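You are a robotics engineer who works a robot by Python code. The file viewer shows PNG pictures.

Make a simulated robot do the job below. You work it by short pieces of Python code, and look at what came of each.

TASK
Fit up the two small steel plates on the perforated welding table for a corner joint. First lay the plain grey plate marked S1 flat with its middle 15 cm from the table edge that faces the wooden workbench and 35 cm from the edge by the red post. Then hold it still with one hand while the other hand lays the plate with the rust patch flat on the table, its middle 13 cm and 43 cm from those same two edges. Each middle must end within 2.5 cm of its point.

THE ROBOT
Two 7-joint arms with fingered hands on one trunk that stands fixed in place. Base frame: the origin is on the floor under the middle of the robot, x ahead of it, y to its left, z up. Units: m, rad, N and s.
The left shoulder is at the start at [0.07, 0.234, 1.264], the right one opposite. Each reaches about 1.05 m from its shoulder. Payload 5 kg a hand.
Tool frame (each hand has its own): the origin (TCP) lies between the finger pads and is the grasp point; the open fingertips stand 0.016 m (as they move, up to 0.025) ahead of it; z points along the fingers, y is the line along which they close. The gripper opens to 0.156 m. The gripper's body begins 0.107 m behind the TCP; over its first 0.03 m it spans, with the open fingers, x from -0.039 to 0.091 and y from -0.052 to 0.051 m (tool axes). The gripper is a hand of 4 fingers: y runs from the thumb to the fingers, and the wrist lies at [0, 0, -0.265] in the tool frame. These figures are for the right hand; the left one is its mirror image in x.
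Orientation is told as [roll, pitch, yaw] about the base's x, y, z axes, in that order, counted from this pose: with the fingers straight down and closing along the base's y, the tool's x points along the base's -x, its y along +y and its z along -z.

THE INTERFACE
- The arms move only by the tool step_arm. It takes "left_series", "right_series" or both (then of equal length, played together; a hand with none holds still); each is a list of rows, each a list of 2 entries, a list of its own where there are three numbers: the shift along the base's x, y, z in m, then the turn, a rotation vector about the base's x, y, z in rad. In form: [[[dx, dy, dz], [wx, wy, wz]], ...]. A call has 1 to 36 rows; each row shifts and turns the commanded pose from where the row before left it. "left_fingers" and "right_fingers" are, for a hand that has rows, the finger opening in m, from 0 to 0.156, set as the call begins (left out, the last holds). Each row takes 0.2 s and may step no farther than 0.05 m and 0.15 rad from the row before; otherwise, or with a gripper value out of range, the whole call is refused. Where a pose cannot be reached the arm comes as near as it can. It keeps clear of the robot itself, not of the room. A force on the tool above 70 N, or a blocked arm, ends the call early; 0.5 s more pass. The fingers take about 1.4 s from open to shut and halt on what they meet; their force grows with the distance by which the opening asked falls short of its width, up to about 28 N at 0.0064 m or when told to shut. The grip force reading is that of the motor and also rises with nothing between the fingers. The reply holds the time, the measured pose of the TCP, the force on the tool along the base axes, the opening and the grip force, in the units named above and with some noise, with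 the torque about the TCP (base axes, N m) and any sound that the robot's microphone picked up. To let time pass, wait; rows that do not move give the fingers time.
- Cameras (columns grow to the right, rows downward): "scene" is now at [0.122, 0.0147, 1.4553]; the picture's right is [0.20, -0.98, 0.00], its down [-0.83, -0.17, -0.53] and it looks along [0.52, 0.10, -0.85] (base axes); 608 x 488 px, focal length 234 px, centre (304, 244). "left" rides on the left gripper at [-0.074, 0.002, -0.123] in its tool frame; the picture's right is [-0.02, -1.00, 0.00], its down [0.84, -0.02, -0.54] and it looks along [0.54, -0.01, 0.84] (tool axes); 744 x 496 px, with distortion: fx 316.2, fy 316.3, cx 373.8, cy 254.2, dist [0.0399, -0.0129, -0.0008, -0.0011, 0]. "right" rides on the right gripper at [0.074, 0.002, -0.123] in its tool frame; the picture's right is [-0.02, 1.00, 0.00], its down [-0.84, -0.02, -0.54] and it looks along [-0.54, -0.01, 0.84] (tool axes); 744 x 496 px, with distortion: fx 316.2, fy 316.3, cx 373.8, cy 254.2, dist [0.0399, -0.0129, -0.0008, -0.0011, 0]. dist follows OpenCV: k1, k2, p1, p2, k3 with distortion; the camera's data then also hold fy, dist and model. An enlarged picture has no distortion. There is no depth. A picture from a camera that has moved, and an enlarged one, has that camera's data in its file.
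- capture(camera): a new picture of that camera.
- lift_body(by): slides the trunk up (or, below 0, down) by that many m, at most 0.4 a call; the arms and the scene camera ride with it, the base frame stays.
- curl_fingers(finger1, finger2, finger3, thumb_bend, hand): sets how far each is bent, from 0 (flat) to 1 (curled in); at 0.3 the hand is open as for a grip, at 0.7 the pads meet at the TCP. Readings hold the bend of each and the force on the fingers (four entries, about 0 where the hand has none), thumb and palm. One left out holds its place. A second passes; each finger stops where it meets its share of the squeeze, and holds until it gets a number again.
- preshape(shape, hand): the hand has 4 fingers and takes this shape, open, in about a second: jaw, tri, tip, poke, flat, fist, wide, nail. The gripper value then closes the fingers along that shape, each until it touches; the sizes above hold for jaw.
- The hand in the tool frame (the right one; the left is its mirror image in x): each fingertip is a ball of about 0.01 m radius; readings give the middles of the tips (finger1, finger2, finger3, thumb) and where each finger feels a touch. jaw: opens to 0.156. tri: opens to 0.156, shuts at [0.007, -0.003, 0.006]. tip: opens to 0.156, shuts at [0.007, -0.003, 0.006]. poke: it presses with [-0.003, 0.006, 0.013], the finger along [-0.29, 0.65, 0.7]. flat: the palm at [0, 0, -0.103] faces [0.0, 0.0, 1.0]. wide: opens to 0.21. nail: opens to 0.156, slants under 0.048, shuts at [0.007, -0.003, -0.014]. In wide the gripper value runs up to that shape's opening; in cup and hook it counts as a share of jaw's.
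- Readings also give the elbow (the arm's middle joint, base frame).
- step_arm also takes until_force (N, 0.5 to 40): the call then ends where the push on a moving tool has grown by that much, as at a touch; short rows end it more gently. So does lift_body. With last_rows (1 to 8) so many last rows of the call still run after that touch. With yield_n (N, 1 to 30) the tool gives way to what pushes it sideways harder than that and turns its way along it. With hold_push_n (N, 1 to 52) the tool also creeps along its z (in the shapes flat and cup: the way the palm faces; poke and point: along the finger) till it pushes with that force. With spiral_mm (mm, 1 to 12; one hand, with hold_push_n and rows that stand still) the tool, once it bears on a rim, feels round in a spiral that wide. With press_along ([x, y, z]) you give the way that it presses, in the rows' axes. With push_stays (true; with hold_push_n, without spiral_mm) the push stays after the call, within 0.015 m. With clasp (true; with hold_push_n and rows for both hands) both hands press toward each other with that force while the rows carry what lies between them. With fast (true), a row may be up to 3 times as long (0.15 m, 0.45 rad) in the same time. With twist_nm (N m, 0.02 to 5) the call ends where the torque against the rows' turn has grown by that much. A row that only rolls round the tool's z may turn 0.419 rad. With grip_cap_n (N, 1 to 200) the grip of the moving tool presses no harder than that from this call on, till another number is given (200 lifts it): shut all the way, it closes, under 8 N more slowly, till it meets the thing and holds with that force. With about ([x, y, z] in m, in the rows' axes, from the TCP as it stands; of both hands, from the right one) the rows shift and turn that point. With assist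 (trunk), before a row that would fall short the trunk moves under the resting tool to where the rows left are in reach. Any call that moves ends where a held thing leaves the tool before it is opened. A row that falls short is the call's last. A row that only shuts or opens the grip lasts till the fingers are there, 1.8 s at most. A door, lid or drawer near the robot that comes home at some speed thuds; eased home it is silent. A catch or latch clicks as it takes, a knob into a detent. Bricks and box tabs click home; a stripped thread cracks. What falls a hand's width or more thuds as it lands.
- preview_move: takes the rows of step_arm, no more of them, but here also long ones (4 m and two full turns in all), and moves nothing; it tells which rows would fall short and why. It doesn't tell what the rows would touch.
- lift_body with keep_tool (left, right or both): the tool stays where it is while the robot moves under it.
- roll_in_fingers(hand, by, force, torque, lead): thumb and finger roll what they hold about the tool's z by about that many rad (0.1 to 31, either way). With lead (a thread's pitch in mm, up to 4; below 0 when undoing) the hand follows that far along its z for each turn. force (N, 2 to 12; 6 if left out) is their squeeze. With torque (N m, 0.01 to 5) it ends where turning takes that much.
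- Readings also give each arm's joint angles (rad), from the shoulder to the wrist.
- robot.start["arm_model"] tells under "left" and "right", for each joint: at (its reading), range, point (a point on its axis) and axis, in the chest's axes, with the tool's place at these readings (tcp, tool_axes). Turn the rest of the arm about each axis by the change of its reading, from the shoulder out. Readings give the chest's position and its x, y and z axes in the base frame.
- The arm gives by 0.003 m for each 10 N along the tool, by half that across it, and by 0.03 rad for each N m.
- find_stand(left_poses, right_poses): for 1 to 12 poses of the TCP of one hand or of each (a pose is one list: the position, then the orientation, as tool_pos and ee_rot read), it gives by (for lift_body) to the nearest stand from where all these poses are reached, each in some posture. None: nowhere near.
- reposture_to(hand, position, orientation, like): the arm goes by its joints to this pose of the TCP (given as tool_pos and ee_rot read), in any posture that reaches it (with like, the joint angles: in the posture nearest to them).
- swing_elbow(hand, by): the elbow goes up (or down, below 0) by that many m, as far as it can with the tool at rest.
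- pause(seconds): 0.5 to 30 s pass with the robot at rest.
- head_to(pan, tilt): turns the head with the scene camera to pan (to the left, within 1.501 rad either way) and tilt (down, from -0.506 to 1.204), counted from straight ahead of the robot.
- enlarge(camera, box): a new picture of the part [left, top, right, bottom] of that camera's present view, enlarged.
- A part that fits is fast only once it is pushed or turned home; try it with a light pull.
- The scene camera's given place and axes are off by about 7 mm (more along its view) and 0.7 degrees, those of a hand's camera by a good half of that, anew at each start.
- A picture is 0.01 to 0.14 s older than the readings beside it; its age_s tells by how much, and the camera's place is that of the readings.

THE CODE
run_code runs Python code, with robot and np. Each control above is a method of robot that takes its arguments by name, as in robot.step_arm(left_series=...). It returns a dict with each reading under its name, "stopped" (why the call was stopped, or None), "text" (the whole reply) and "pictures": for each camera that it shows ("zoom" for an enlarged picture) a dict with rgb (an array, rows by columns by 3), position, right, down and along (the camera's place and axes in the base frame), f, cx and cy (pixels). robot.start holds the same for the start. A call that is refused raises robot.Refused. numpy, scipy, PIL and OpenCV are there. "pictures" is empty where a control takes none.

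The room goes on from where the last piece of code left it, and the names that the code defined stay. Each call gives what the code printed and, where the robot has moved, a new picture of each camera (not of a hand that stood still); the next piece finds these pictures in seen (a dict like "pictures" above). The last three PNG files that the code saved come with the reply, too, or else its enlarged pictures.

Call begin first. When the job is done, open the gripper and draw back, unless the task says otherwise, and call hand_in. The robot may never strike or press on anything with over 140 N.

Request:
begin()

```text
The code runs in /workdir/runs/start0.
t: 0.0
left_tool_pos: [0.5849, 0.4533, 1.1278]
left_ee_rot: [0.002, 0.0, 0.0]
left_wrist_force: [-1.1, 0.7, 0.0]
left_wrist_torque: [-0.05, -0.03, -0.02]
left_gripper_width: 0.1558
left_grip_force: 0.0
left_shape: jaw
left_bend: [0.3, 0.3, 0.3, 0.3]
left_finger forces: [0.0, 0.0, 0.0, 0.1, 0.0, 0.0]
left_fingertips: [[-0.0226, 0.0873, 0.0057], [0.0218, 0.0879, 0.006], [0.022, -0.0885, 0.006], [-0.0219, -0.0881, 0.0058]]
left_joint angles: [1.091, 1.201, -0.66, 1.499, -1.791, 2.011, -1.4]
left_elbow: [0.2092, 0.5522, 1.2187]
right_tool_pos: [0.7505, -0.1078, 1.1227]
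right_ee_rot: [-0.001, 0.001, -0.001]
right_wrist_force: [1.2, 0.0, -0.8]
right_wrist_torque: [0.01, 0.01, 0.0]
right_gripper_width: 0.1558
right_grip_force: 0.1
right_shape: jaw
right_bend: [0.3, 0.3, 0.3, 0.3]
right_finger forces: [0.0, 0.0, 0.1, 0.0, 0.0, 0.1]
right_fingertips: [[0.0217, 0.0868, 0.0058], [-0.0223, 0.0867, 0.0059], [-0.0224, -0.0869, 0.006], [0.0223, -0.0866, 0.0062]]
right_joint angles: [1.382, 0.318, -0.972, 1.255, 1.201, -2.011, -0.771]
right_elbow: [0.4119, -0.3155, 1.2159]
trunk travel left (down, up): [-0.65, 0.29]
chest position: [0.0003, 0.0002, 1.2639]
chest axes: [[1.0, 0.0002, -0.0002], [-0.0002, 1.0, -0.0002], [0.0002, 0.0002, 1.0]]
head pan, tilt: [0.199, 1.014]
at 0 s; pictures: scene, right, left
```

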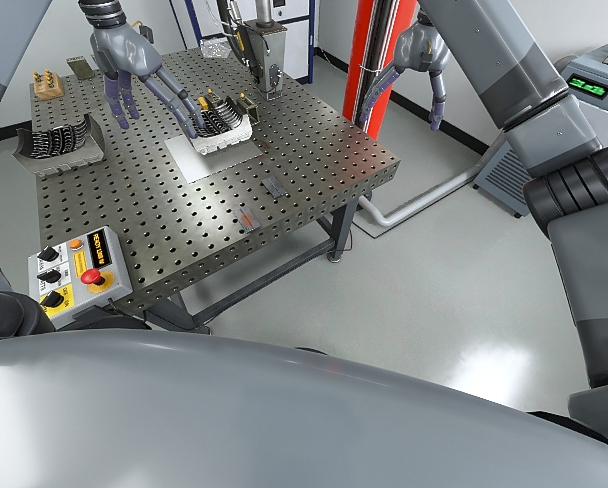

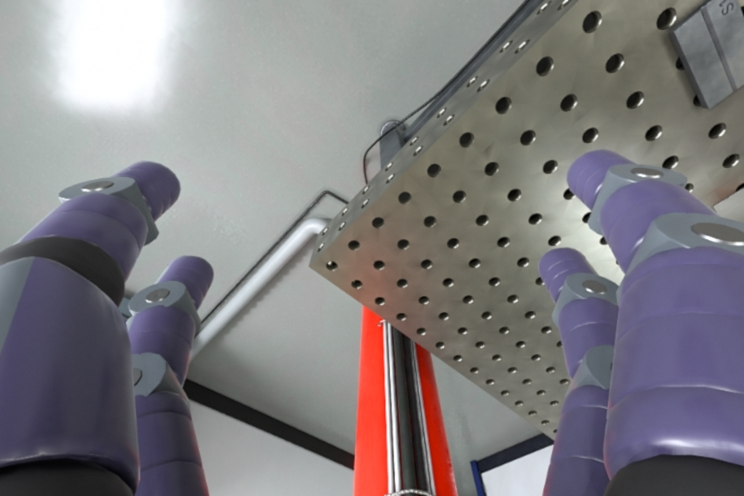

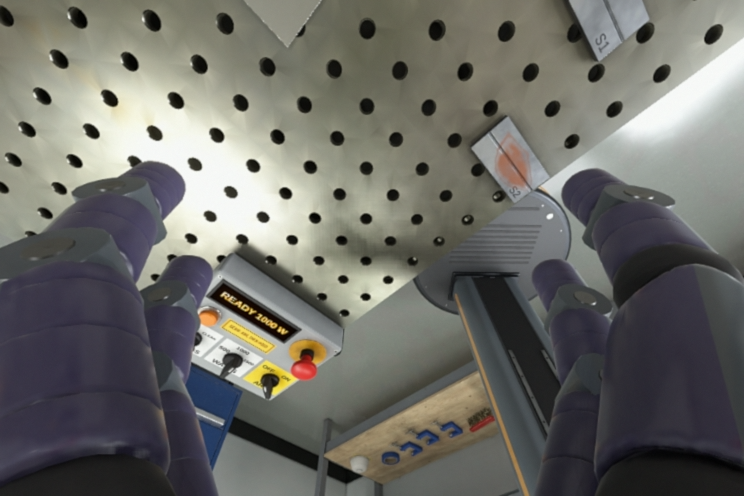

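```python
import numpy as np
from PIL import Image
print(robot.start.keys())
for k,v in robot.start['pictures'].items():
    print(k,{a:b for a,b in v.items() if a!='rgb'})
r=robot.enlarge(camera='scene',box=[150,120,410,320])
r=robot.enlarge(camera='scene',box=[220,160,310,250])
print(r['text'])
print(robot.start['arm_model'])
```

```text
dict_keys(['stopped', 'text', 't', 'left_tool_pos', 'left_ee_rot', 'left_wrist_force', 'left_wrist_torque', 'left_gripper_width', 'left_grip_force', 'left_shape', 'left_bend', 'left_finger forces', 'left_fingertips', 'left_joint angles', 'left_elbow', 'right_tool_pos', 'right_ee_rot', 'right_wrist_force', 'right_wrist_torque', 'right_gripper_width', 'right_grip_force', 'right_shape', 'right_bend', 'right_finger forces', 'right_fingertips', 'right_joint angles', 'right_elbow', 'trunk travel left (down, up)', 'chest position', 'chest axes', 'head pan, tilt', 'pictures', 'arm_model'])
scene {'position': array([0.122 , 0.0147, 1.4553]), 'right': array([ 1.973e-01, -9.803e-01,  1.000e-04]), 'down': array([-0.8322, -0.1676, -0.5286]), 'along': array([ 0.5182,  0.1042, -0.8489]), 'f': 233.6, 'cx': 304.0, 'cy': 244.0, 'age_s': 0.022}
right {'position': array([ 0.6773, -0.1077,  1.2464]), 'right': array([2.350e-02, 9.997e-01, 4.000e-04]), 'down': array([ 0.8384, -0.02  ,  0.5447]), 'along': array([ 0.5446, -0.0125, -0.8386]), 'f': 316.2, 'cx': 373.8, 'cy': 254.2, 'fy': 316.3, 'dist': array([ 0.0399, -0.0129, -0.0008, -0.0011,  0.    ]), 'model': 'radial', 'age_s': 0.027}
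left {'position': array([0.6601, 0.4551, 1.2515]), 'right': array([ 2.530e-02, -9.997e-01, -3.000e-04]), 'down': array([-0.8382, -0.0213,  0.5448]), 'along': array([-0.5447, -0.0135, -0.8385]), 'f': 316.2, 'cx': 373.8, 'cy': 254.2, 'fy': 316.3, 'dist': array([ 0.0399, -0.0129, -0.0008, -0.0011,  0.    ]), 'model': 'radial', 'age_s': 0.029}
5.42 times; it has an f, cx and cy of its own
{'left': {'at': [1.09153, 1.20114, -0.65886, 1.49889, -1.79106, 2.00992, -1.39993], 'range': [[-1.15192, 2.96706], [-0.40143, 2.56563], [-2.56563, 2.56563], [0.03491, 2.51327], [-2.86234, 2.86234], [-2.00713, 2.00713], [-3.00197, 3.00197]], 'point': [[0.0698, 0.1568, 0.0001], [0.0698, 0.2334, 0.0001], [0.1036, 0.3317, -0.0174], [0.211, 0.5538, -0.0439], [0.3401, 0.5641, 0.0071], [0.5849, 0.4531, 0.1293], [0.5849, 0.4531, 0.0743]], 'axis': [[0.0, -1.0, -0.0002], [0.4609, -0.0001, 0.8874], [-0.3206, -0.9325, 0.1663], [0.3721, -0.2855, -0.8832], [-0.8919, 0.1536, -0.4254], [0.1697, 0.9855, 0.0003], [-0.0003, -0.0002, 1.0]], 'slides': [False, False, False, False, False, False, False], 'tcp': [0.5849, 0.4531, -0.1353], 'tool_axes': [[-1.0, -0.0004, -0.0003], [-0.0004, 1.0, 0.0002], [0.0003, 0.0002, -1.0]]}, 'right': {'at': [1.3823, 0.3173, -0.97162, 1.25472, 1.20148, -2.0101, -0.77196], 'range': [[-1.15192, 2.96706], [-0.40143, 2.56563], [-2.56563, 2.56563], [0.03491, 2.51327], [-2.86234, 2.86234], [-2.00713, 2.00713], [-3.00197, 3.00197]], 'point': [[0.0698, -0.1572, 0.0001], [0.0698, -0.2338, 0.0001], [0.1682, -0.2667, -0.0187], [0.4095, -0.3176, -0.0458], [0.5203, -0.2477, 0.001], [0.7502, -0.1085, 0.1233], [0.7503, -0.1085, 0.0683]], 'axis': [[0.0, -1.0, -0.0002], [-0.1872, 0.0002, -0.9823], [0.9333, -0.3119, -0.1779], [-0.0182, -0.5359, 0.8441], [0.631, 0.6487, 0.4255], [0.7167, -0.6974, 0.0003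], [0.0004, 0.0, -1.0]], 'slides': [False, False, False, False, False, False, False], 'tcp': [0.7504, -0.1086, -0.1413], 'tool_axes': [[-1.0, -0.0003, -0.0004], [-0.0003, 1.0, 0.0], [0.0004, 0.0, -1.0]]}}
at 0 s; pictures: 002_zoom.png, 003_zoom.png
```

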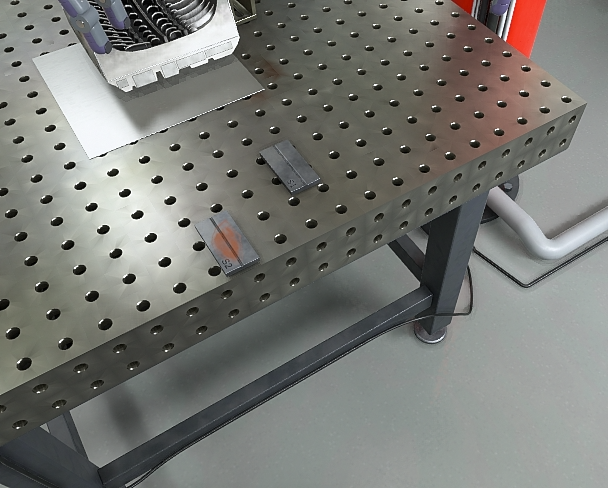

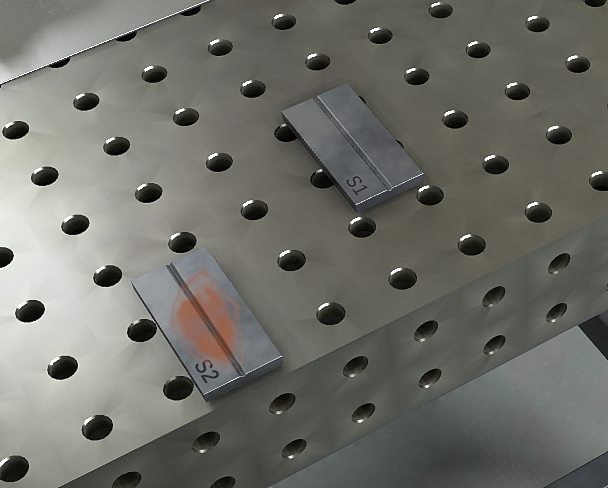

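```python
import cv2
def ray(p,u,v):
    fx=p['f'];fy=p.get('fy',fx)
    if 'dist' in p and p['dist'] is not None:
        K=np.array([[fx,0,p['cx']],[0,fy,p['cy']],[0,0,1.]])
        x,y=cv2.undistortPoints(np.array([[[u,v]]],float),K,np.array(p['dist'],float))[0,0]
    else:
        x=(u-p['cx'])/fx;y=(v-p['cy'])/fy
    d=np.array(p['along'])+x*np.array(p['right'])+y*np.array(p['down'])
    return np.array(p['position']),d/np.linalg.norm(d)
def onz(p,u,v,z):
    o,d=ray(p,u,v);return o+d*(z-o[2])/d[2]
def tri(*obs):
    A=np.zeros((3,3));b=np.zeros(3);R=[ray(*o) for o in obs]
    for o,d in R:
        M=np.eye(3)-np.outer(d,d);A+=M;b+=M@o
    x=np.linalg.solve(A,b)
    return x,[np.linalg.norm(np.cross(x-o,d)) for o,d in R]
def proj(p,X):
    X=np.atleast_2d(X)-np.array(p['position'])
    c=np.stack([X@np.array(p['right']),X@np.array(p['down']),X@np.array(p['along'])],1)
    fx=p['f'];fy=p.get('fy',fx)
    K=np.array([[fx,0,p['cx']],[0,fy,p['cy']],[0,0,1.]])
    D=np.array(p['dist'],float) if p.get('dist') is not None else np.zeros(5)
    return cv2.projectPoints(c,np.zeros(3),np.zeros(3),K,D)[0][:,0]
np.set_printoptions(precision=4,suppress=True)
P0=robot.start['pictures']
S,L,R=P0['scene'],P0['left'],P0['right']
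print('corner R',tri((S,400.5,160),(R,310,265)))
print('sheet corner',tri((S,188.5,183),(L,288,47)))
print('S2 corner', tri((S,240.5,201.5+0),(L,508,116)))
z=robot.enlarge(camera='scene',box=[220,160,310,250])['pictures']['zoom']
print({a:b for a,b in z.items() if a!='rgb'})
print('S2 far right',tri((z,207,249),(L,508,116)))
print('S2 far left',tri((z,132,282),(L,471,147)))
print('S2 near left',tri((z,207,393),(L,514,203)))
print('S2 near right',tri((z,282,355),(L,550,176)))
print('S1 near left',tri((z,356,203),(L,598,61)))
print('S1 near right',tri((z,425,173),(L,649,19)))
```

```text
corner R (array([ 0.9564, -0.2107,  0.8439]), [np.float64(0.0021725721371070278), np.float64(0.0021725721371070204)])
sheet corner (array([0.6557, 0.5431, 0.8609]), [np.float64(0.0006308227043905553), np.float64(0.00063082270439027)])
S2 corner (array([0.5962, 0.3153, 0.883 ]), [np.float64(0.0071621466694742515), np.float64(0.007162146669474206)])
{'position': array([0.122 , 0.0147, 1.4553]), 'right': array([ 0.1973, -0.9803,  0.0001]), 'down': array([-0.8322, -0.1676, -0.5286]), 'along': array([ 0.5182,  0.1042, -0.8489]), 'f': 1266.8, 'cx': 515.5, 'cy': 455.5, 'age_s': 0.022}
S2 far right (array([0.596 , 0.3022, 0.8604]), [np.float64(0.0019002146510748138), np.float64(0.0019002146510748088)])
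S2 far left (array([0.5614, 0.3376, 0.8612]), [np.float64(0.0019824851633509304), np.float64(0.001982485163350825)])
S2 near left (array([0.4915, 0.2669, 0.8621]), [np.float64(0.0013825711709699172), np.float64(0.0013825711709698552)])
S2 near right (array([0.5275, 0.2326, 0.8611]), [np.float64(0.002595218383009535), np.float64(0.0025952183830095965)])
S1 near left (array([0.6501, 0.2229, 0.8608]), [np.float64(0.001034800194283215), np.float64(0.0010348001942831473)])
S1 near right (array([0.6855, 0.1868, 0.8592]), [np.float64(0.000944371512923998), np.float64(0.0009443715129241796)])
at 0 s; pictures: 004_zoom.png
```

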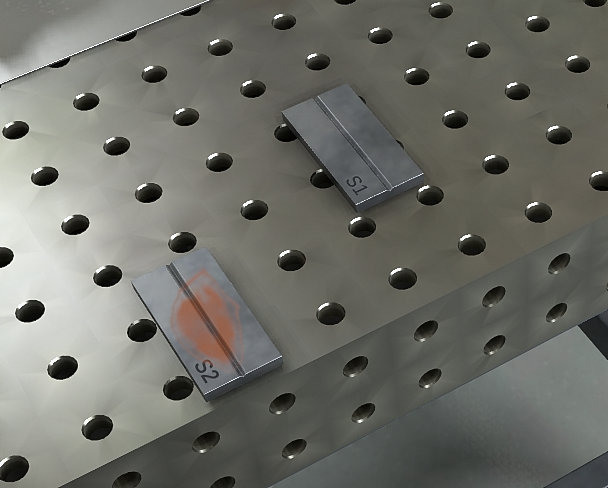

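```python
ims=[]
for pan,tilt in [(1.4,0.6),(-1.4,0.6),(0.5,0.7)]:
    robot.head_to(pan=pan,tilt=tilt)
    p=robot.capture(camera='scene')['pictures']['scene']
    Image.fromarray(p['rgb']).save(f'look_{pan}.png')
```

```text
at 7 s; pictures: scene, look_1.4.png, look_-1.4.png, look_0.5.png
```

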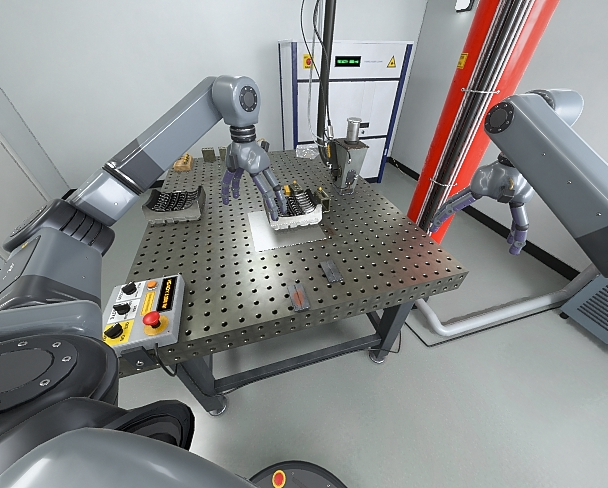

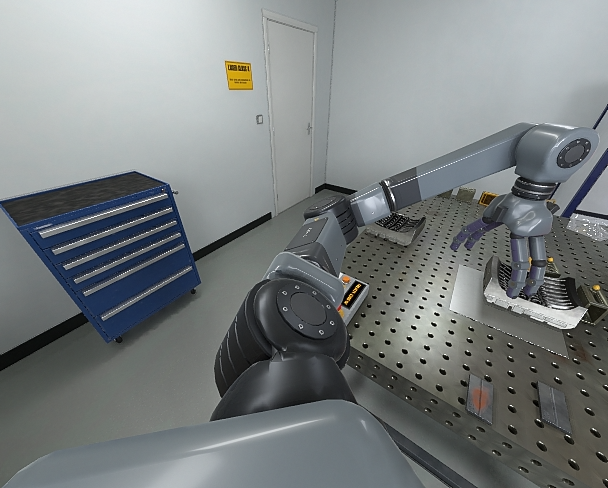

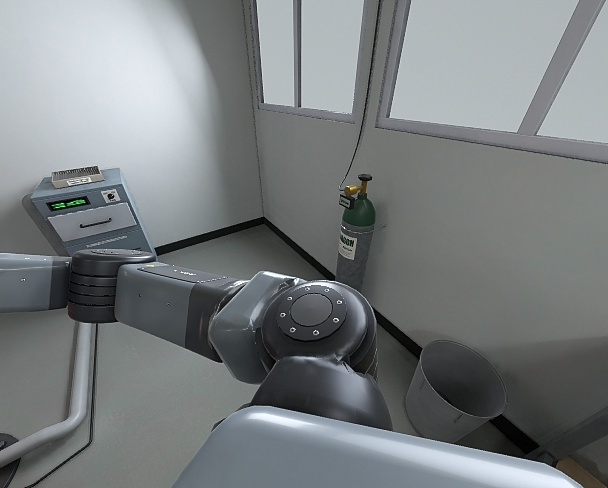

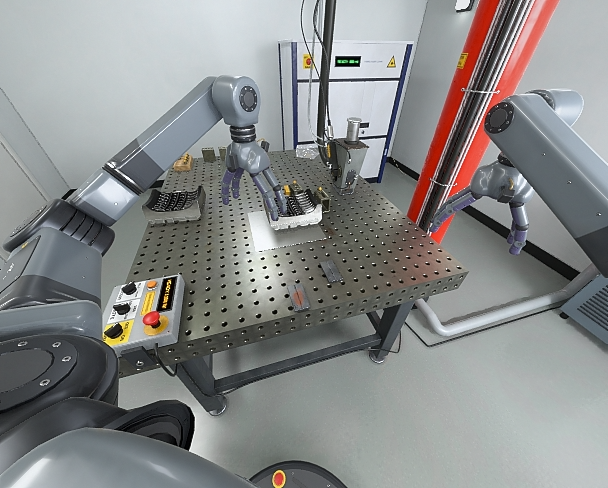

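```python
from scipy.spatial.transform import Rotation as Ro
R0=np.diag([-1.,1,-1])
def Rof(rpy): return Ro.from_euler('xyz',rpy).as_matrix()@R0
def rpyof(Rm): return Ro.from_matrix(Rm@R0).as_euler('xyz')
last={'r':robot.start}
def st(): 
    last['r']=robot.pause(seconds=0.5);return last['r']
def rows_to(hand,pos,Rm=None,ds=0.03,da=0.1,r=None):
    r=r or last['r']
    p=np.array(r[hand+'_tool_pos']);Rc=Rof(r[hand+'_ee_rot'])
    d=np.array(pos)-p
    w=np.zeros(3) if Rm is None else Ro.from_matrix(Rm@Rc.T).as_rotvec()
    n=int(max(1,np.ceil(np.linalg.norm(d)/ds),np.ceil(np.linalg.norm(w)/da)))
    return [[(d/n).tolist(),(w/n).tolist()]]*n
def show(r,hand):
    print(hand,'stopped',r['stopped'],'pos',r[hand+'_tool_pos'],'rot',r[hand+'_ee_rot'],'F',r[hand+'_wrist_force'],'w',r[hand+'_gripper_width'],'grip',r[hand+'_grip_force'],'ff',r[hand+'_finger forces'])
def go(hand,pos,Rm=None,ds=0.03,da=0.1,**kw):
    rows=rows_to(hand,pos,Rm,ds,da)
    r=robot.step_arm(**{hand+'_series':rows},**kw);last['r']=r;show(r,hand);return r
def prev(hand,pos,Rm=None,ds=0.03,da=0.1):
    r=robot.preview_move(**{hand+'_series':rows_to(hand,pos,Rm,ds,da)});print(r['text'])
robot.head_to(pan=0.25,tilt=0.8)
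st()
zz=robot.enlarge(camera='left',box=[280,320,580,496])
prev('left',[0.68,0.22,1.03],Rof([0,0,np.pi/4]))
r=go('left',[0.68,0.22,1.03],Rof([0,0,np.pi/4]))
print(r['text'])
```

```text
every row is in reach
left fingertips at the last pose, as now bent (base frame): [[0.633, 0.298, 1.025], [0.602, 0.267, 1.025], [0.727, 0.143, 1.025], [0.758, 0.174, 1.025]]
left stopped None pos [0.6802, 0.2194, 1.03] rot [0.001, 0.006, 0.788] F [-1.1, 0.4, 0.3] w 0.1558 grip 0.0 ff [0.0, 0.1, 0.0, 0.0, 0.0, 0.0]
t: 11.1
left_tool_pos: [0.6802, 0.2194, 1.03]
left_ee_rot: [0.001, 0.006, 0.788]
left_wrist_force: [-1.1, 0.4, 0.3]
left_wrist_torque: [-0.04, 0.02, -0.03]
left_gripper_width: 0.1558
left_grip_force: 0.0
left_shape: jaw
left_bend: [0.3, 0.3, 0.3, 0.3]
left_finger forces: [0.0, 0.1, 0.0, 0.0, 0.0, 0.0]
left_fingertips: [[-0.0226, 0.0873, 0.0057], [0.0218, 0.0879, 0.006], [0.022, -0.0885, 0.006], [-0.0219, -0.0881, 0.0058]]
left_joint angles: [1.22, 0.73, -0.967, 1.354, -1.911, 1.857, -0.284]
left_elbow: [0.3401, 0.4454, 1.1857]
right_tool_pos: [0.7517, -0.1086, 1.1219]
right_ee_rot: [-0.001, 0.001, -0.001]
right_wrist_force: [-0.4, 0.6, -0.2]
right_wrist_torque: [-0.01, 0.02, 0.01]
right_gripper_width: 0.1558
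right_grip_force: 0.0
right_shape: jaw
right_bend: [0.3, 0.3, 0.3, 0.3]
right_finger forces: [0.1, 0.0, 0.1, 0.0, 0.0, 0.0]
right_fingertips: [[0.0217, 0.0868, 0.0058], [-0.0223, 0.0867, 0.0059], [-0.0224, -0.0869, 0.006], [0.0223, -0.0866, 0.0062]]
right_joint angles: [1.381, 0.318, -0.972, 1.255, 1.201, -2.007, -0.773]
right_elbow: [0.4106, -0.3174, 1.2196]
left joints allow a turn about the tool's z of: [2.618, -3.316]
trunk travel left (down, up): [-0.65, 0.29]
chest position: [0.0003, -0.0004, 1.2647]
chest axes: [[1.0, 0.0001, -0.0006], [-0.0001, 1.0, 0.0001], [0.0006, -0.0001, 1.0]]
head pan, tilt: [0.251, 0.799]
at 11 s; pictures: scene, left, 014_zoom.png
```

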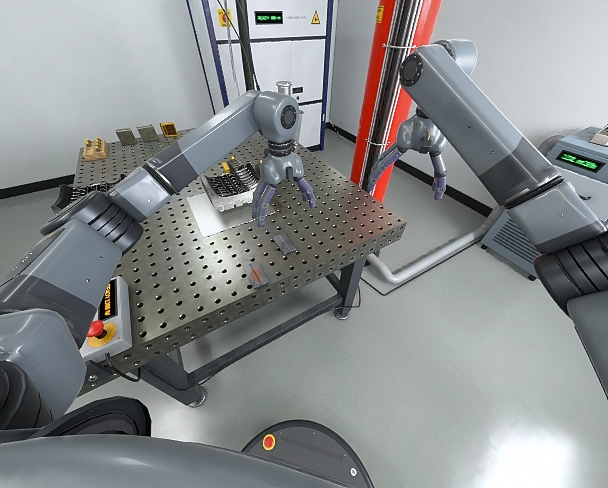

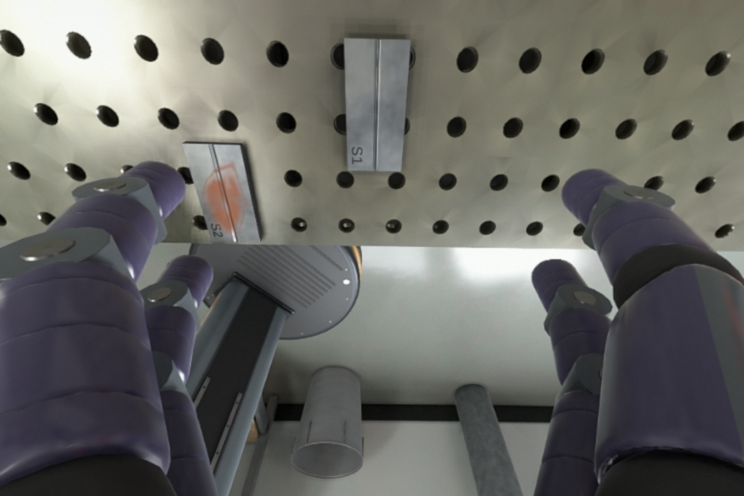

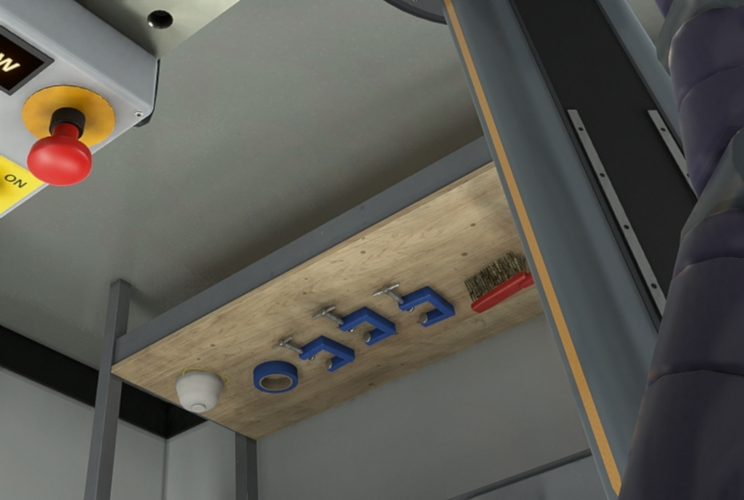

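```python
L1=seen['left'];S1p=seen['scene']
zl=robot.enlarge(camera='left',box=[270,20,510,180])['pictures']['zoom']
zl2=robot.enlarge(camera='left',box=[130,125,325,255])['pictures']['zoom']
print('S1 nl',tri((L1,347,170),(L,598,61)))
print('S1 nr',tri((L1,402,171),(L,649,19)))
print('S2 fl',tri((L1,183.5,142),(L,471,147)))
print('S2 fr',tri((L1,241,144),(L,508,116)))
print('S2 nr',tri((L1,260,241),(L,550,176)))
# holes
for zt in (0.85,0.853,0.856):
    H=np.array([onz(L1,u,v,zt) for u,v in [(11,43),(78,45),(146,48),(212,51),(277,54),(467,60),(530,61),(593,61),(655,62),(718,63)]])
    print(zt,np.linalg.norm(H[-1]-H[0])/11, np.degrees(np.arctan2(*(H[0]-H[-1])[[1,0]])))
def rect(p,z,org,u,v,ur,vr,s=0.001):
    U,V=np.meshgrid(np.arange(ur[1],ur[0],-s),np.arange(vr[1],vr[0],-s))
    X=np.array([org[0],org[1],z])+U[...,None]*u+V[...,None]*v
    px=proj(p,X.reshape(-1,3)).reshape(*U.shape,2).astype(np.float32)
    return cv2.remap(p['rgb'],px[...,0],px[...,1],cv2.INTER_LINEAR)
```

```text
S1 nl (array([0.649 , 0.2214, 0.8624]), [np.float64(0.002273818818286174), np.float64(0.002273818818286296)])
S1 nr (array([0.6847, 0.1836, 0.8576]), [np.float64(0.0018632126260347043), np.float64(0.0018632126260346383)])
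S2 fl (array([0.562 , 0.336 , 0.8639]), [np.float64(0.0015224975081326673), np.float64(0.0015224975081325654)])
S2 fr (array([0.5966, 0.3011, 0.8633]), [np.float64(0.0012306436601700894), np.float64(0.0012306436601701696)])
S2 nr (array([0.5293, 0.2321, 0.8673]), [np.float64(0.0021844191768301434), np.float64(0.0021844191768302873)])
0.85 0.05110003888501611 135.33694519197397
0.853 0.05059642483555801 135.33694519197394
0.856 0.05009281078609989 135.33694519197394
at 11 s; pictures: 018_zoom.png, 019_zoom.png
```

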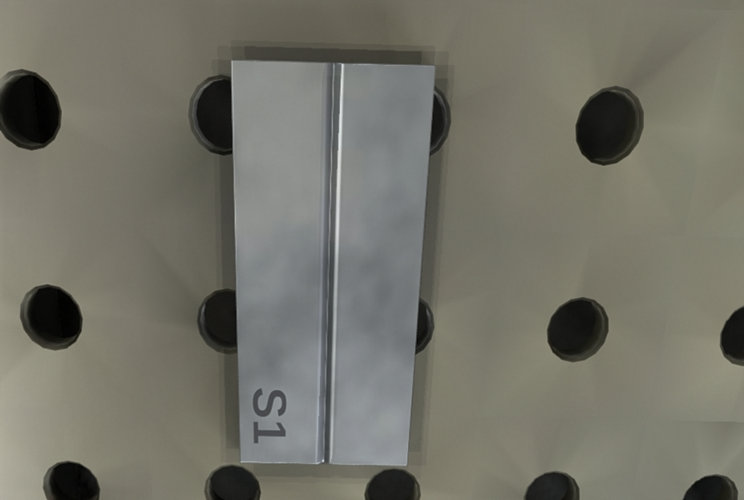

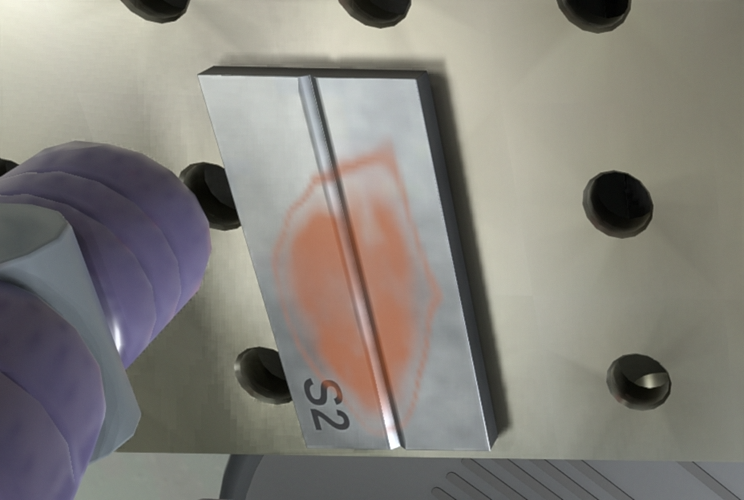

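```python
zt=0.855
a=np.radians(135.3);U=np.array([np.cos(a),np.sin(a),0]);V=np.array([np.sin(a),-np.cos(a),0])
C=np.array([0.95,-0.205,zt])
def uv(X): d=np.array(X)-C; return np.array([d@U,d@V])
Rn=robot.capture(camera='right')['pictures']['right']
print('R corner',uv(onz(R,310,265,zt)),uv(onz(Rn,310,265,zt)))
print('R right edge',[uv(onz(R,*q,zt)) for q in [(362,305),(436,357),(552,440)]])
print('L near edge',[uv(onz(L1,*q,zt)) for q in [(165,242.5),(300,245),(450,247),(590,249)]])
print('L holes',[uv(onz(L1,*q,zt)) for q in [(299,224),(346,225),(393,226),(440,227),(487,228),(534,228),(293,178),(447,181),(457,127),(467,60)]])
print('R holes',[uv(onz(R,*q,zt)) for q in [(331,265),(353,244),(378,223),(404,198),(434,170),(467,139),(503,105),(545,65),(592,21)]])
th=0.008
s1=np.array([onz(zl,*q,zt+th) for q in [(231,61),(434,66),(407,464),(241,462)]]);print('S1',s1.mean(0),uv(s1.mean(0)),[uv(x) for x in s1])
s2=np.array([onz(zl2,*q,zt+th) for q in [(199,75),(416,79),(491,450),(305,445)]]);print('S2',s2.mean(0),uv(s2.mean(0)),[uv(x) for x in s2])
for t in (0.004,0.006,0.008,0.01): print(t,uv(onz(zl2,416,79,zt+t)),uv(onz(zl2,427,71,zt)))
out=[]
for p in (R,L1,S1p):
    im=rect(p,zt,C,U,V,(-0.05,0.75),(-0.05,0.30)).copy()
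    f=lambda u,v:(int(round((0.75-u)*1000)),int(round((0.30-v)*1000)))
    cv2.line(im,f(0,0),f(0.75,0),(0,255,0),1);cv2.line(im,f(0,0),f(0,0.3),(0,255,0),1)
    for q in [(0.35,0.15),(0.43,0.13)]: cv2.circle(im,f(*q),4,(255,0,0),-1)
    out.append(im)
Image.fromarray(np.vstack(out)).save('rect.png')
```

```text
R corner [-0.0026 -0.0046] [-0.0002 -0.0041]
R right edge [array([-0.0083,  0.1063]), array([-0.0089,  0.2928]), array([-0.0125,  0.7064])]
L near edge [array([0.7144, 0.0002]), array([0.569 , 0.0007]), array([0.4023, 0.0021]), array([0.2482, 0.0029])]
L holes [array([0.5673, 0.0269]), array([0.5175, 0.027 ]), array([0.4673, 0.027 ]), array([0.4169, 0.0269]), array([0.3667, 0.0268]), array([0.3171, 0.0278]), array([0.5676, 0.0772]), array([0.4172, 0.0779]), array([0.416 , 0.1275]), array([0.4168, 0.1774])]
R holes [array([0.0191, 0.0184]), array([0.0696, 0.0181]), array([0.119 , 0.0208]), array([0.1693, 0.0203]), array([0.2209, 0.0205]), array([0.2718, 0.0207]), array([0.3214, 0.0207]), array([0.3727, 0.0205]), array([0.4228, 0.0209])]
S1 [0.7007 0.2378 0.863 ] [0.4887 0.1394] [array([0.5138, 0.1893]), array([0.464 , 0.1894]), array([0.4636, 0.0897]), array([0.5135, 0.0892])]
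S2 [0.5404 0.2827 0.863 ] [0.6341 0.0585] [array([0.659 , 0.1085]), array([0.6089, 0.1088]), array([0.6087, 0.0082]), array([0.6599, 0.0086])]
0.004 [0.6105 0.1078] [0.6091 0.1086]
0.006 [0.6097 0.1083] [0.6091 0.1086]
0.008 [0.6089 0.1088] [0.6091 0.1086]
0.01 [0.608  0.1094] [0.6091 0.1086]
at 11 s; pictures: rect.png
```

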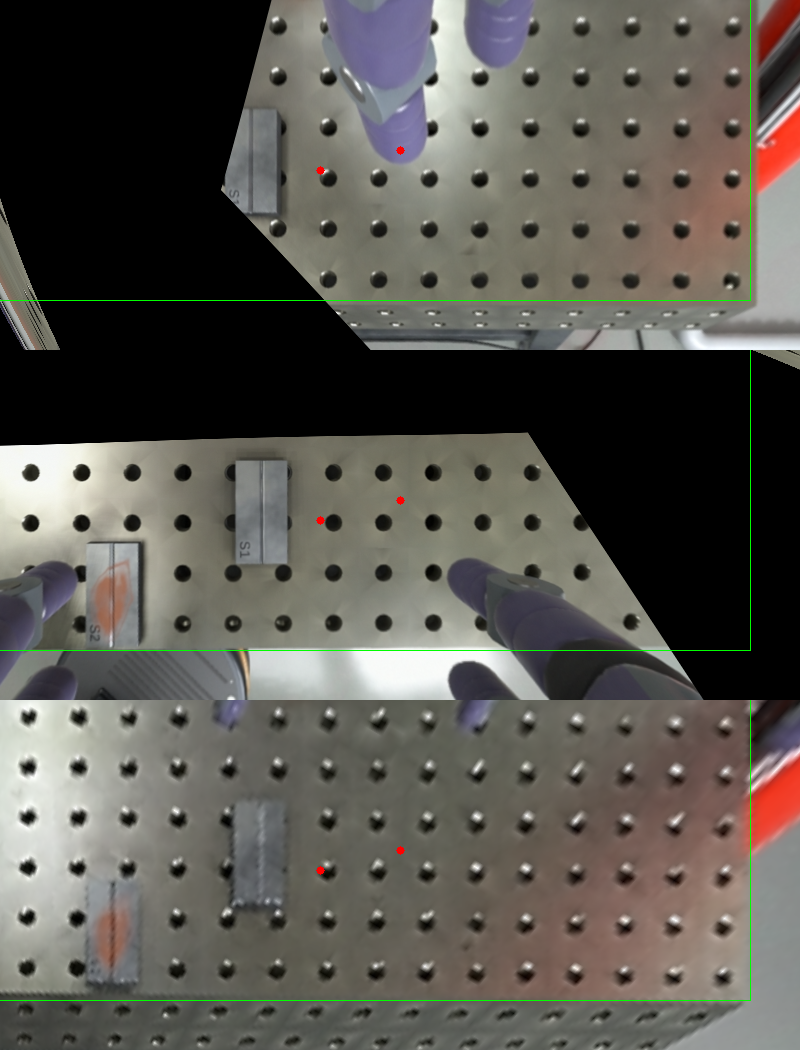

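```python
C=C-0.008*U+0.002*V
def W(u,v,z): return np.array([C[0],C[1],z])+u*U+v*V
T1=W(0.35,0.15,zt);T2=W(0.43,0.13,zt);print(T1,T2)
yaw=a-np.pi/2
Rg=Rof([0,0,yaw])
c1=s1.mean(0);c2=s2.mean(0)
r=go('left',[c1[0],c1[1],0.93],Rg,left_fingers=0.075)
r=st();print(r['left_fingertips'],r['left_gripper_width'],r['left_tool_pos'])
prev('left',[T1[0],T1[1],0.88],Rg)
prev('left',[T2[0],T2[1],0.88],Rof([0,0,yaw+np.pi/2]))
prev('left',[c2[0],c2[1],0.88],Rg)
```

```text
[0.8138 0.1436 0.855 ] [0.7429 0.1857 0.855 ]
left stopped None pos [0.7002, 0.2383, 0.9324] rot [-0.004, -0.003, 0.786] F [0.1, 1.0, -0.1] w 0.0828 grip 5.8 ff [0.1, 0.0, 0.0, 0.1, 0.0, 0.0]
[[-0.0221, 0.046, 0.0061], [0.0226, 0.0451, 0.007], [0.0218, -0.0461, 0.0061], [-0.0217, -0.047, 0.0068]] 0.0743 [0.7004, 0.2383, 0.9323]
every row is in reach
left fingertips at the last pose, as now bent (base frame): [[0.797, 0.192, 0.873], [0.766, 0.161, 0.872], [0.831, 0.096, 0.872], [0.863, 0.127, 0.871]]
every row is in reach
left fingertips at the last pose, as now bent (base frame): [[0.696, 0.169, 0.872], [0.727, 0.138, 0.871], [0.792, 0.203, 0.872], [0.761, 0.235, 0.871]]
every row is in reach
left fingertips at the last pose, as now bent (base frame): [[0.523, 0.331, 0.873], [0.492, 0.3, 0.872], [0.558, 0.235, 0.872], [0.589, 0.266, 0.871]]
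at 13 s; pictures: scene, left
```

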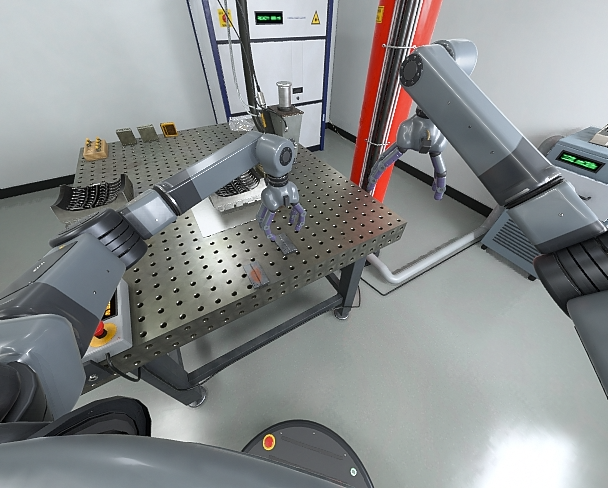

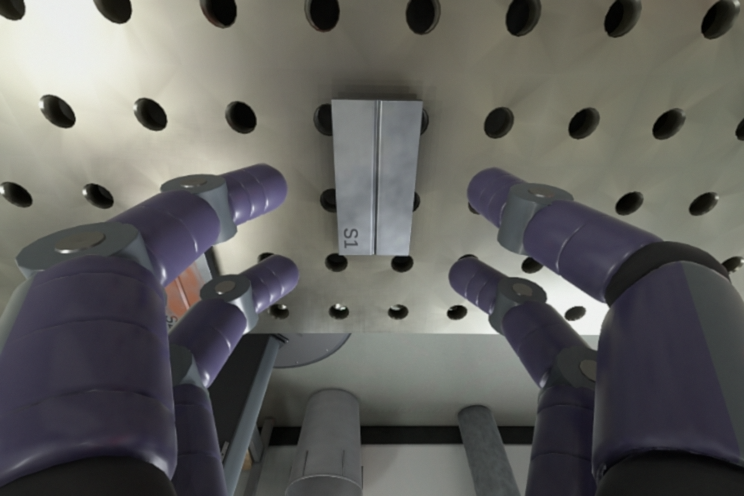

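```python
p=seen['left']
q=np.array([onz(p,*x,zt+th) for x in [(332,100),(422,101),(409,256),(339,254)]]);print(q.mean(0),[uv(x) for x in q])
print([uv(onz(p,*x,zt)) for x in [(241,117),(498,122),(340,311),(398,312)]])
c1=q.mean(0)
r=go('left',[c1[0],c1[1],0.888],Rg,ds=0.015,left_fingers=0.068)
r=st();show(r,'left')
r=robot.step_arm(left_series=[[[0,0,-0.002],[0,0,0]]]*12,until_force=3);last['r']=r;show(r,'left')
r=st();show(r,'left');print(r['left_fingertips'])
```

```text
[0.7006 0.2374 0.863 ] [array([0.5213, 0.1871]), array([0.4721, 0.1876]), array([0.4709, 0.0864]), array([0.5216, 0.0872])]
[array([0.5754, 0.1757]), array([0.425 , 0.1762]), array([0.5239, 0.0243]), array([0.4745, 0.024 ])]
left stopped None pos [0.7012, 0.2385, 0.8868] rot [-0.002, -0.002, 0.797] F [-0.8, -1.2, 0.4] w 0.0669 grip 0.0 ff [0.1, 0.0, 0.1, 0.0, 0.0, 0.0]
left stopped None pos [0.7015, 0.2385, 0.8863] rot [-0.002, -0.002, 0.797] F [-0.3, -0.4, 0.0] w 0.0673 grip 0.2 ff [0.0, 0.0, 0.0, 0.0, 0.0, 0.1]
left stopped stopped in row 12 (left hand): the force on the tool changed by as much as was asked; the commanded pose now lies on the row's line, as far along as the tool got pos [0.7013, 0.2381, 0.8684] rot [0.0, -0.002, 0.797] F [1.0, 0.3, 0.7] w 0.0675 grip 0.1 ff [0.1, 0.6, 0.0, 0.1, 0.0, 0.0]
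left stopped None pos [0.7013, 0.2381, 0.8684] rot [-0.002, -0.002, 0.797] F [0.1, -0.5, 0.5] w 0.0675 grip 0.1 ff [0.1, 0.9, 0.1, 0.0, 0.1, 0.1]
[[-0.0216, 0.0436, 0.0055], [0.0211, 0.0437, 0.0061], [0.0222, -0.0431, 0.0061], [-0.0223, -0.0435, 0.0072]]
at 18 s; pictures: scene, left
```

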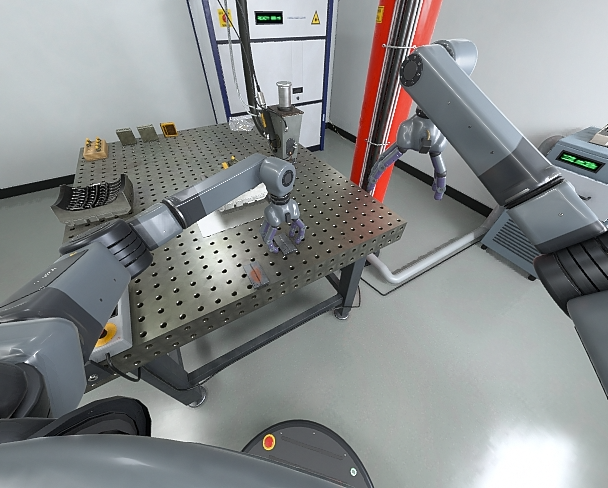

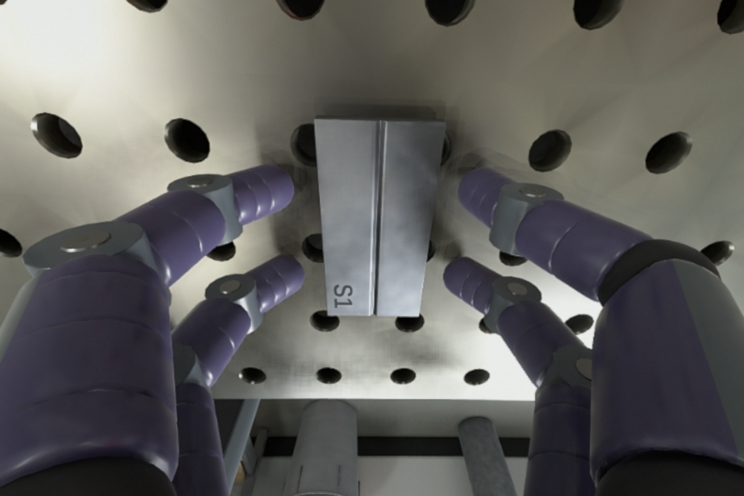

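```python
Z=[[0,0,0],[0,0,0]]
r=robot.step_arm(left_series=[Z]*6,left_fingers=0.03,grip_cap_n=16);last['r']=r;show(r,'left');print(r['left_fingertips'])
r=st();show(r,'left');print(r['left_fingertips'])
r=robot.step_arm(left_series=[[[0,0,0.003],[0,0,0]]]*5+[Z]*3);last['r']=r;show(r,'left');print(r['left_fingertips'])
zz=robot.enlarge(camera='scene',box=[240,200,330,280])
```

```text
left stopped None pos [0.7015, 0.2381, 0.8684] rot [-0.002, -0.004, 0.797] F [0.9, 0.0, 1.4] w 0.0444 grip 4.8 ff [3.2, 2.9, 2.9, 0.1, 3.8, 0.0]
[[-0.0218, 0.0315, 0.0064], [0.0218, 0.0319, 0.006], [0.0214, -0.0311, 0.0058], [-0.0218, -0.031, 0.0062]]
left stopped None pos [0.7015, 0.2381, 0.8684] rot [-0.002, -0.004, 0.797] F [0.8, 0.0, 0.4] w 0.0444 grip 4.9 ff [3.3, 2.9, 2.9, 0.1, 3.8, 0.0]
[[-0.0218, 0.0315, 0.0064], [0.0218, 0.0319, 0.006], [0.0214, -0.0311, 0.0058], [-0.0218, -0.031, 0.0062]]
left stopped stopped in row 5 (left hand): the held thing left the tool; the commanded pose is now the measured one pos [0.7018, 0.2396, 0.8748] rot [-0.002, -0.002, 0.797] F [0.9, -0.3, 0.7] w 0.0249 grip 11.1 ff [0.1, 0.0, 0.0, 0.0, 0.1, 0.1]
[[-0.0221, 0.0133, 0.0021], [0.0216, 0.0139, 0.0017], [0.022, -0.0121, 0.0025], [-0.0209, -0.0151, 0.0031]]
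at 22 s; pictures: scene, left, 035_zoom.png
```

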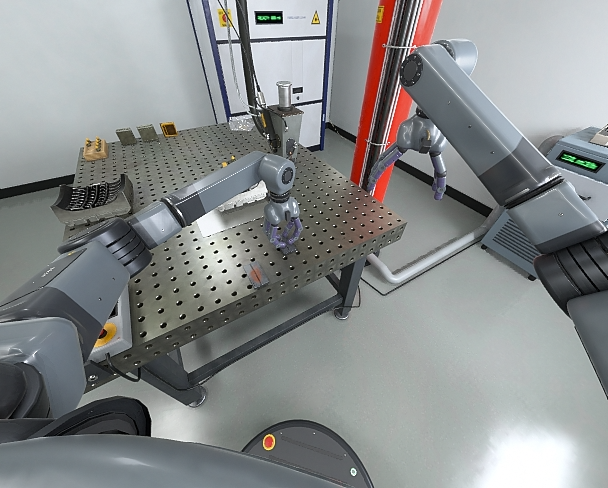

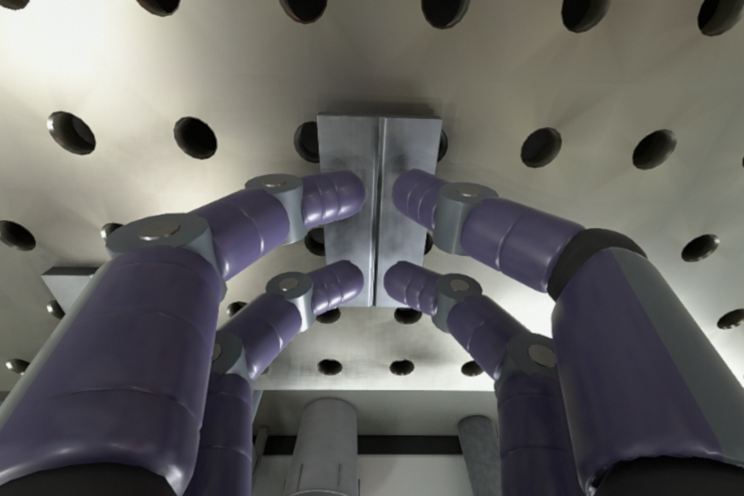

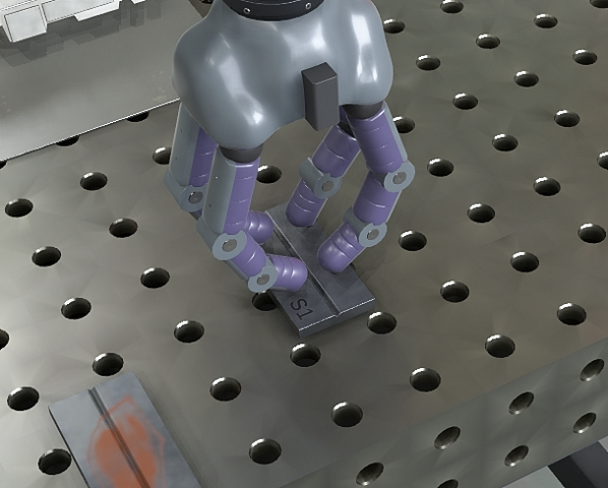

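```python
r=go('left',[c1[0],c1[1],0.92],Rg,ds=0.015)
r=robot.preshape(shape='nail',hand='left');last['r']=r;print(r['left_fingertips'])
for w in (0.07,0.06,0.052,0.047,0.04,0.06):
    r=robot.step_arm(left_series=[Z]*5,left_fingers=w);last['r']=r;print(w,r['left_gripper_width'],r['left_fingertips'],r['left_bend'])
    if w in(0.047,0.06):
        zz=robot.enlarge(camera='scene',box=[250,190,325,260])
```

```text
left stopped None pos [0.6992, 0.2365, 0.9209] rot [-0.005, -0.001, 0.786] F [0.0, -0.6, 0.1] w 0.0297 grip 0.1 ff [0.0, 0.1, 0.0, 0.1, 0.0, 0.1]
[[-0.0221, 0.0859, 0.0065], [0.0222, 0.0855, 0.0063], [0.0215, -0.086, 0.0068], [-0.0218, -0.0864, 0.0074]]
0.07 0.0699 [[-0.0226, 0.044, 0.004], [0.0224, 0.0451, 0.0047], [0.0219, -0.0445, 0.0044], [-0.0224, -0.0438, 0.0047]] [0.52, 0.52, 0.52, 0.5]
0.06 0.0599 [[-0.0218, 0.0392, -0.0044], [0.0211, 0.0399, -0.003], [0.0217, -0.0399, -0.0044], [-0.0225, -0.0396, -0.0036]] [0.56, 0.56, 0.56, 0.4]
0.052 0.0525 [[-0.0224, 0.036, -0.0101], [0.0225, 0.0356, -0.0102], [0.0214, -0.0356, -0.0101], [-0.0221, -0.0346, -0.0109]] [0.6, 0.6, 0.6, 0.4]
0.047 0.0476 [[-0.021, 0.0331, -0.014], [0.022, 0.033, -0.0136], [0.0222, -0.0328, -0.0141], [-0.0215, -0.0332, -0.0136]] [0.62, 0.63, 0.62, 0.44]
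0.04 0.039 [[-0.0227, 0.0299, -0.014], [0.0224, 0.029, -0.0144], [0.0221, -0.0291, -0.0147], [-0.0221, -0.0295, -0.0131]] [0.65, 0.65, 0.65, 0.48]
0.06 0.0599 [[-0.0215, 0.0396, -0.0045], [0.0223, 0.0391, -0.0037], [0.022, -0.0401, -0.0042], [-0.0225, -0.0394, -0.0039]] [0.57, 0.57, 0.56, 0.4]
at 35 s; pictures: scene, left, 041_zoom.png, 044_zoom.png, 047_zoom.png
```

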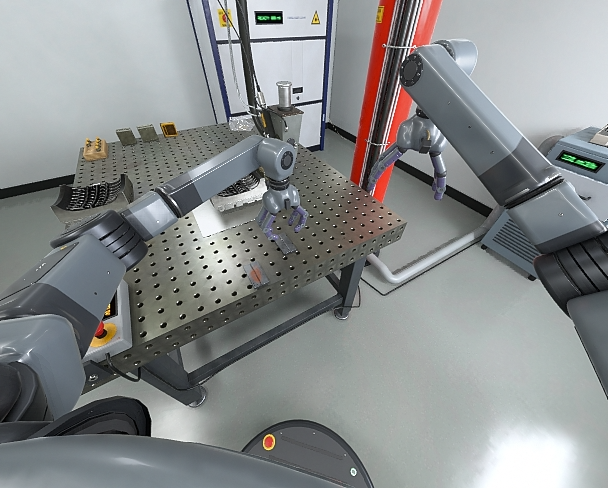

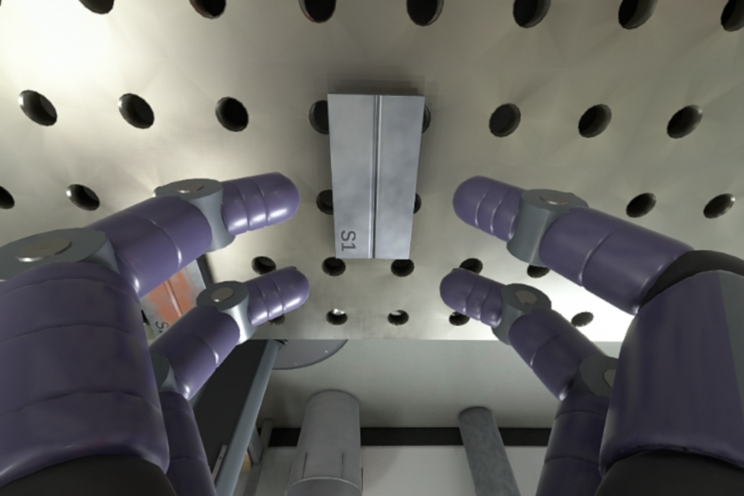

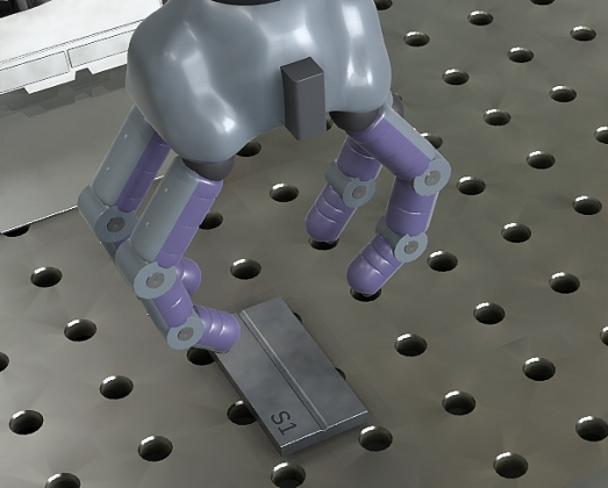

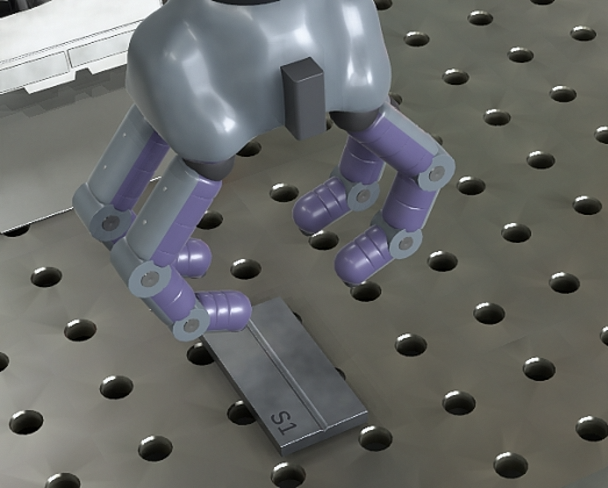

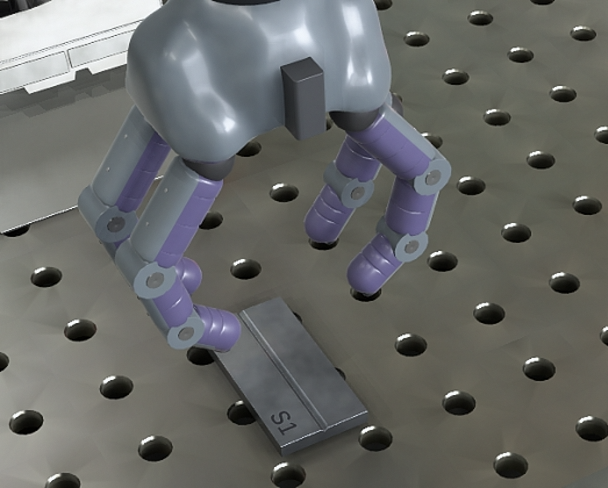

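```python
r=go('left',[0.7012,0.2380,0.872],Rg,ds=0.015,left_fingers=0.052)
r=st();show(r,'left');print(r['left_fingertips'])
p=robot.capture(camera='left')['pictures']['left'];Image.fromarray(p['rgb']).save('hov.png')
zz=robot.enlarge(camera='left',box=[250,110,500,340])
```

```text
left stopped None pos [0.7011, 0.2355, 0.8711] rot [0.001, 0.001, 0.798] F [-0.1, 0.0, 0.5] w 0.0497 grip 0.1 ff [0.1, 0.1, 0.0, 0.0, 0.0, 0.0]
left stopped None pos [0.701, 0.2364, 0.8714] rot [0.001, 0.001, 0.798] F [0.2, 0.3, 0.7] w 0.0519 grip 0.1 ff [0.0, 0.0, 0.0, 0.0, 0.1, 0.0]
[[-0.0221, 0.0354, -0.0108], [0.0218, 0.0357, -0.0098], [0.022, -0.0348, -0.011], [-0.0216, -0.035, -0.0104]]
at 37 s; pictures: scene, left, hov.png
```

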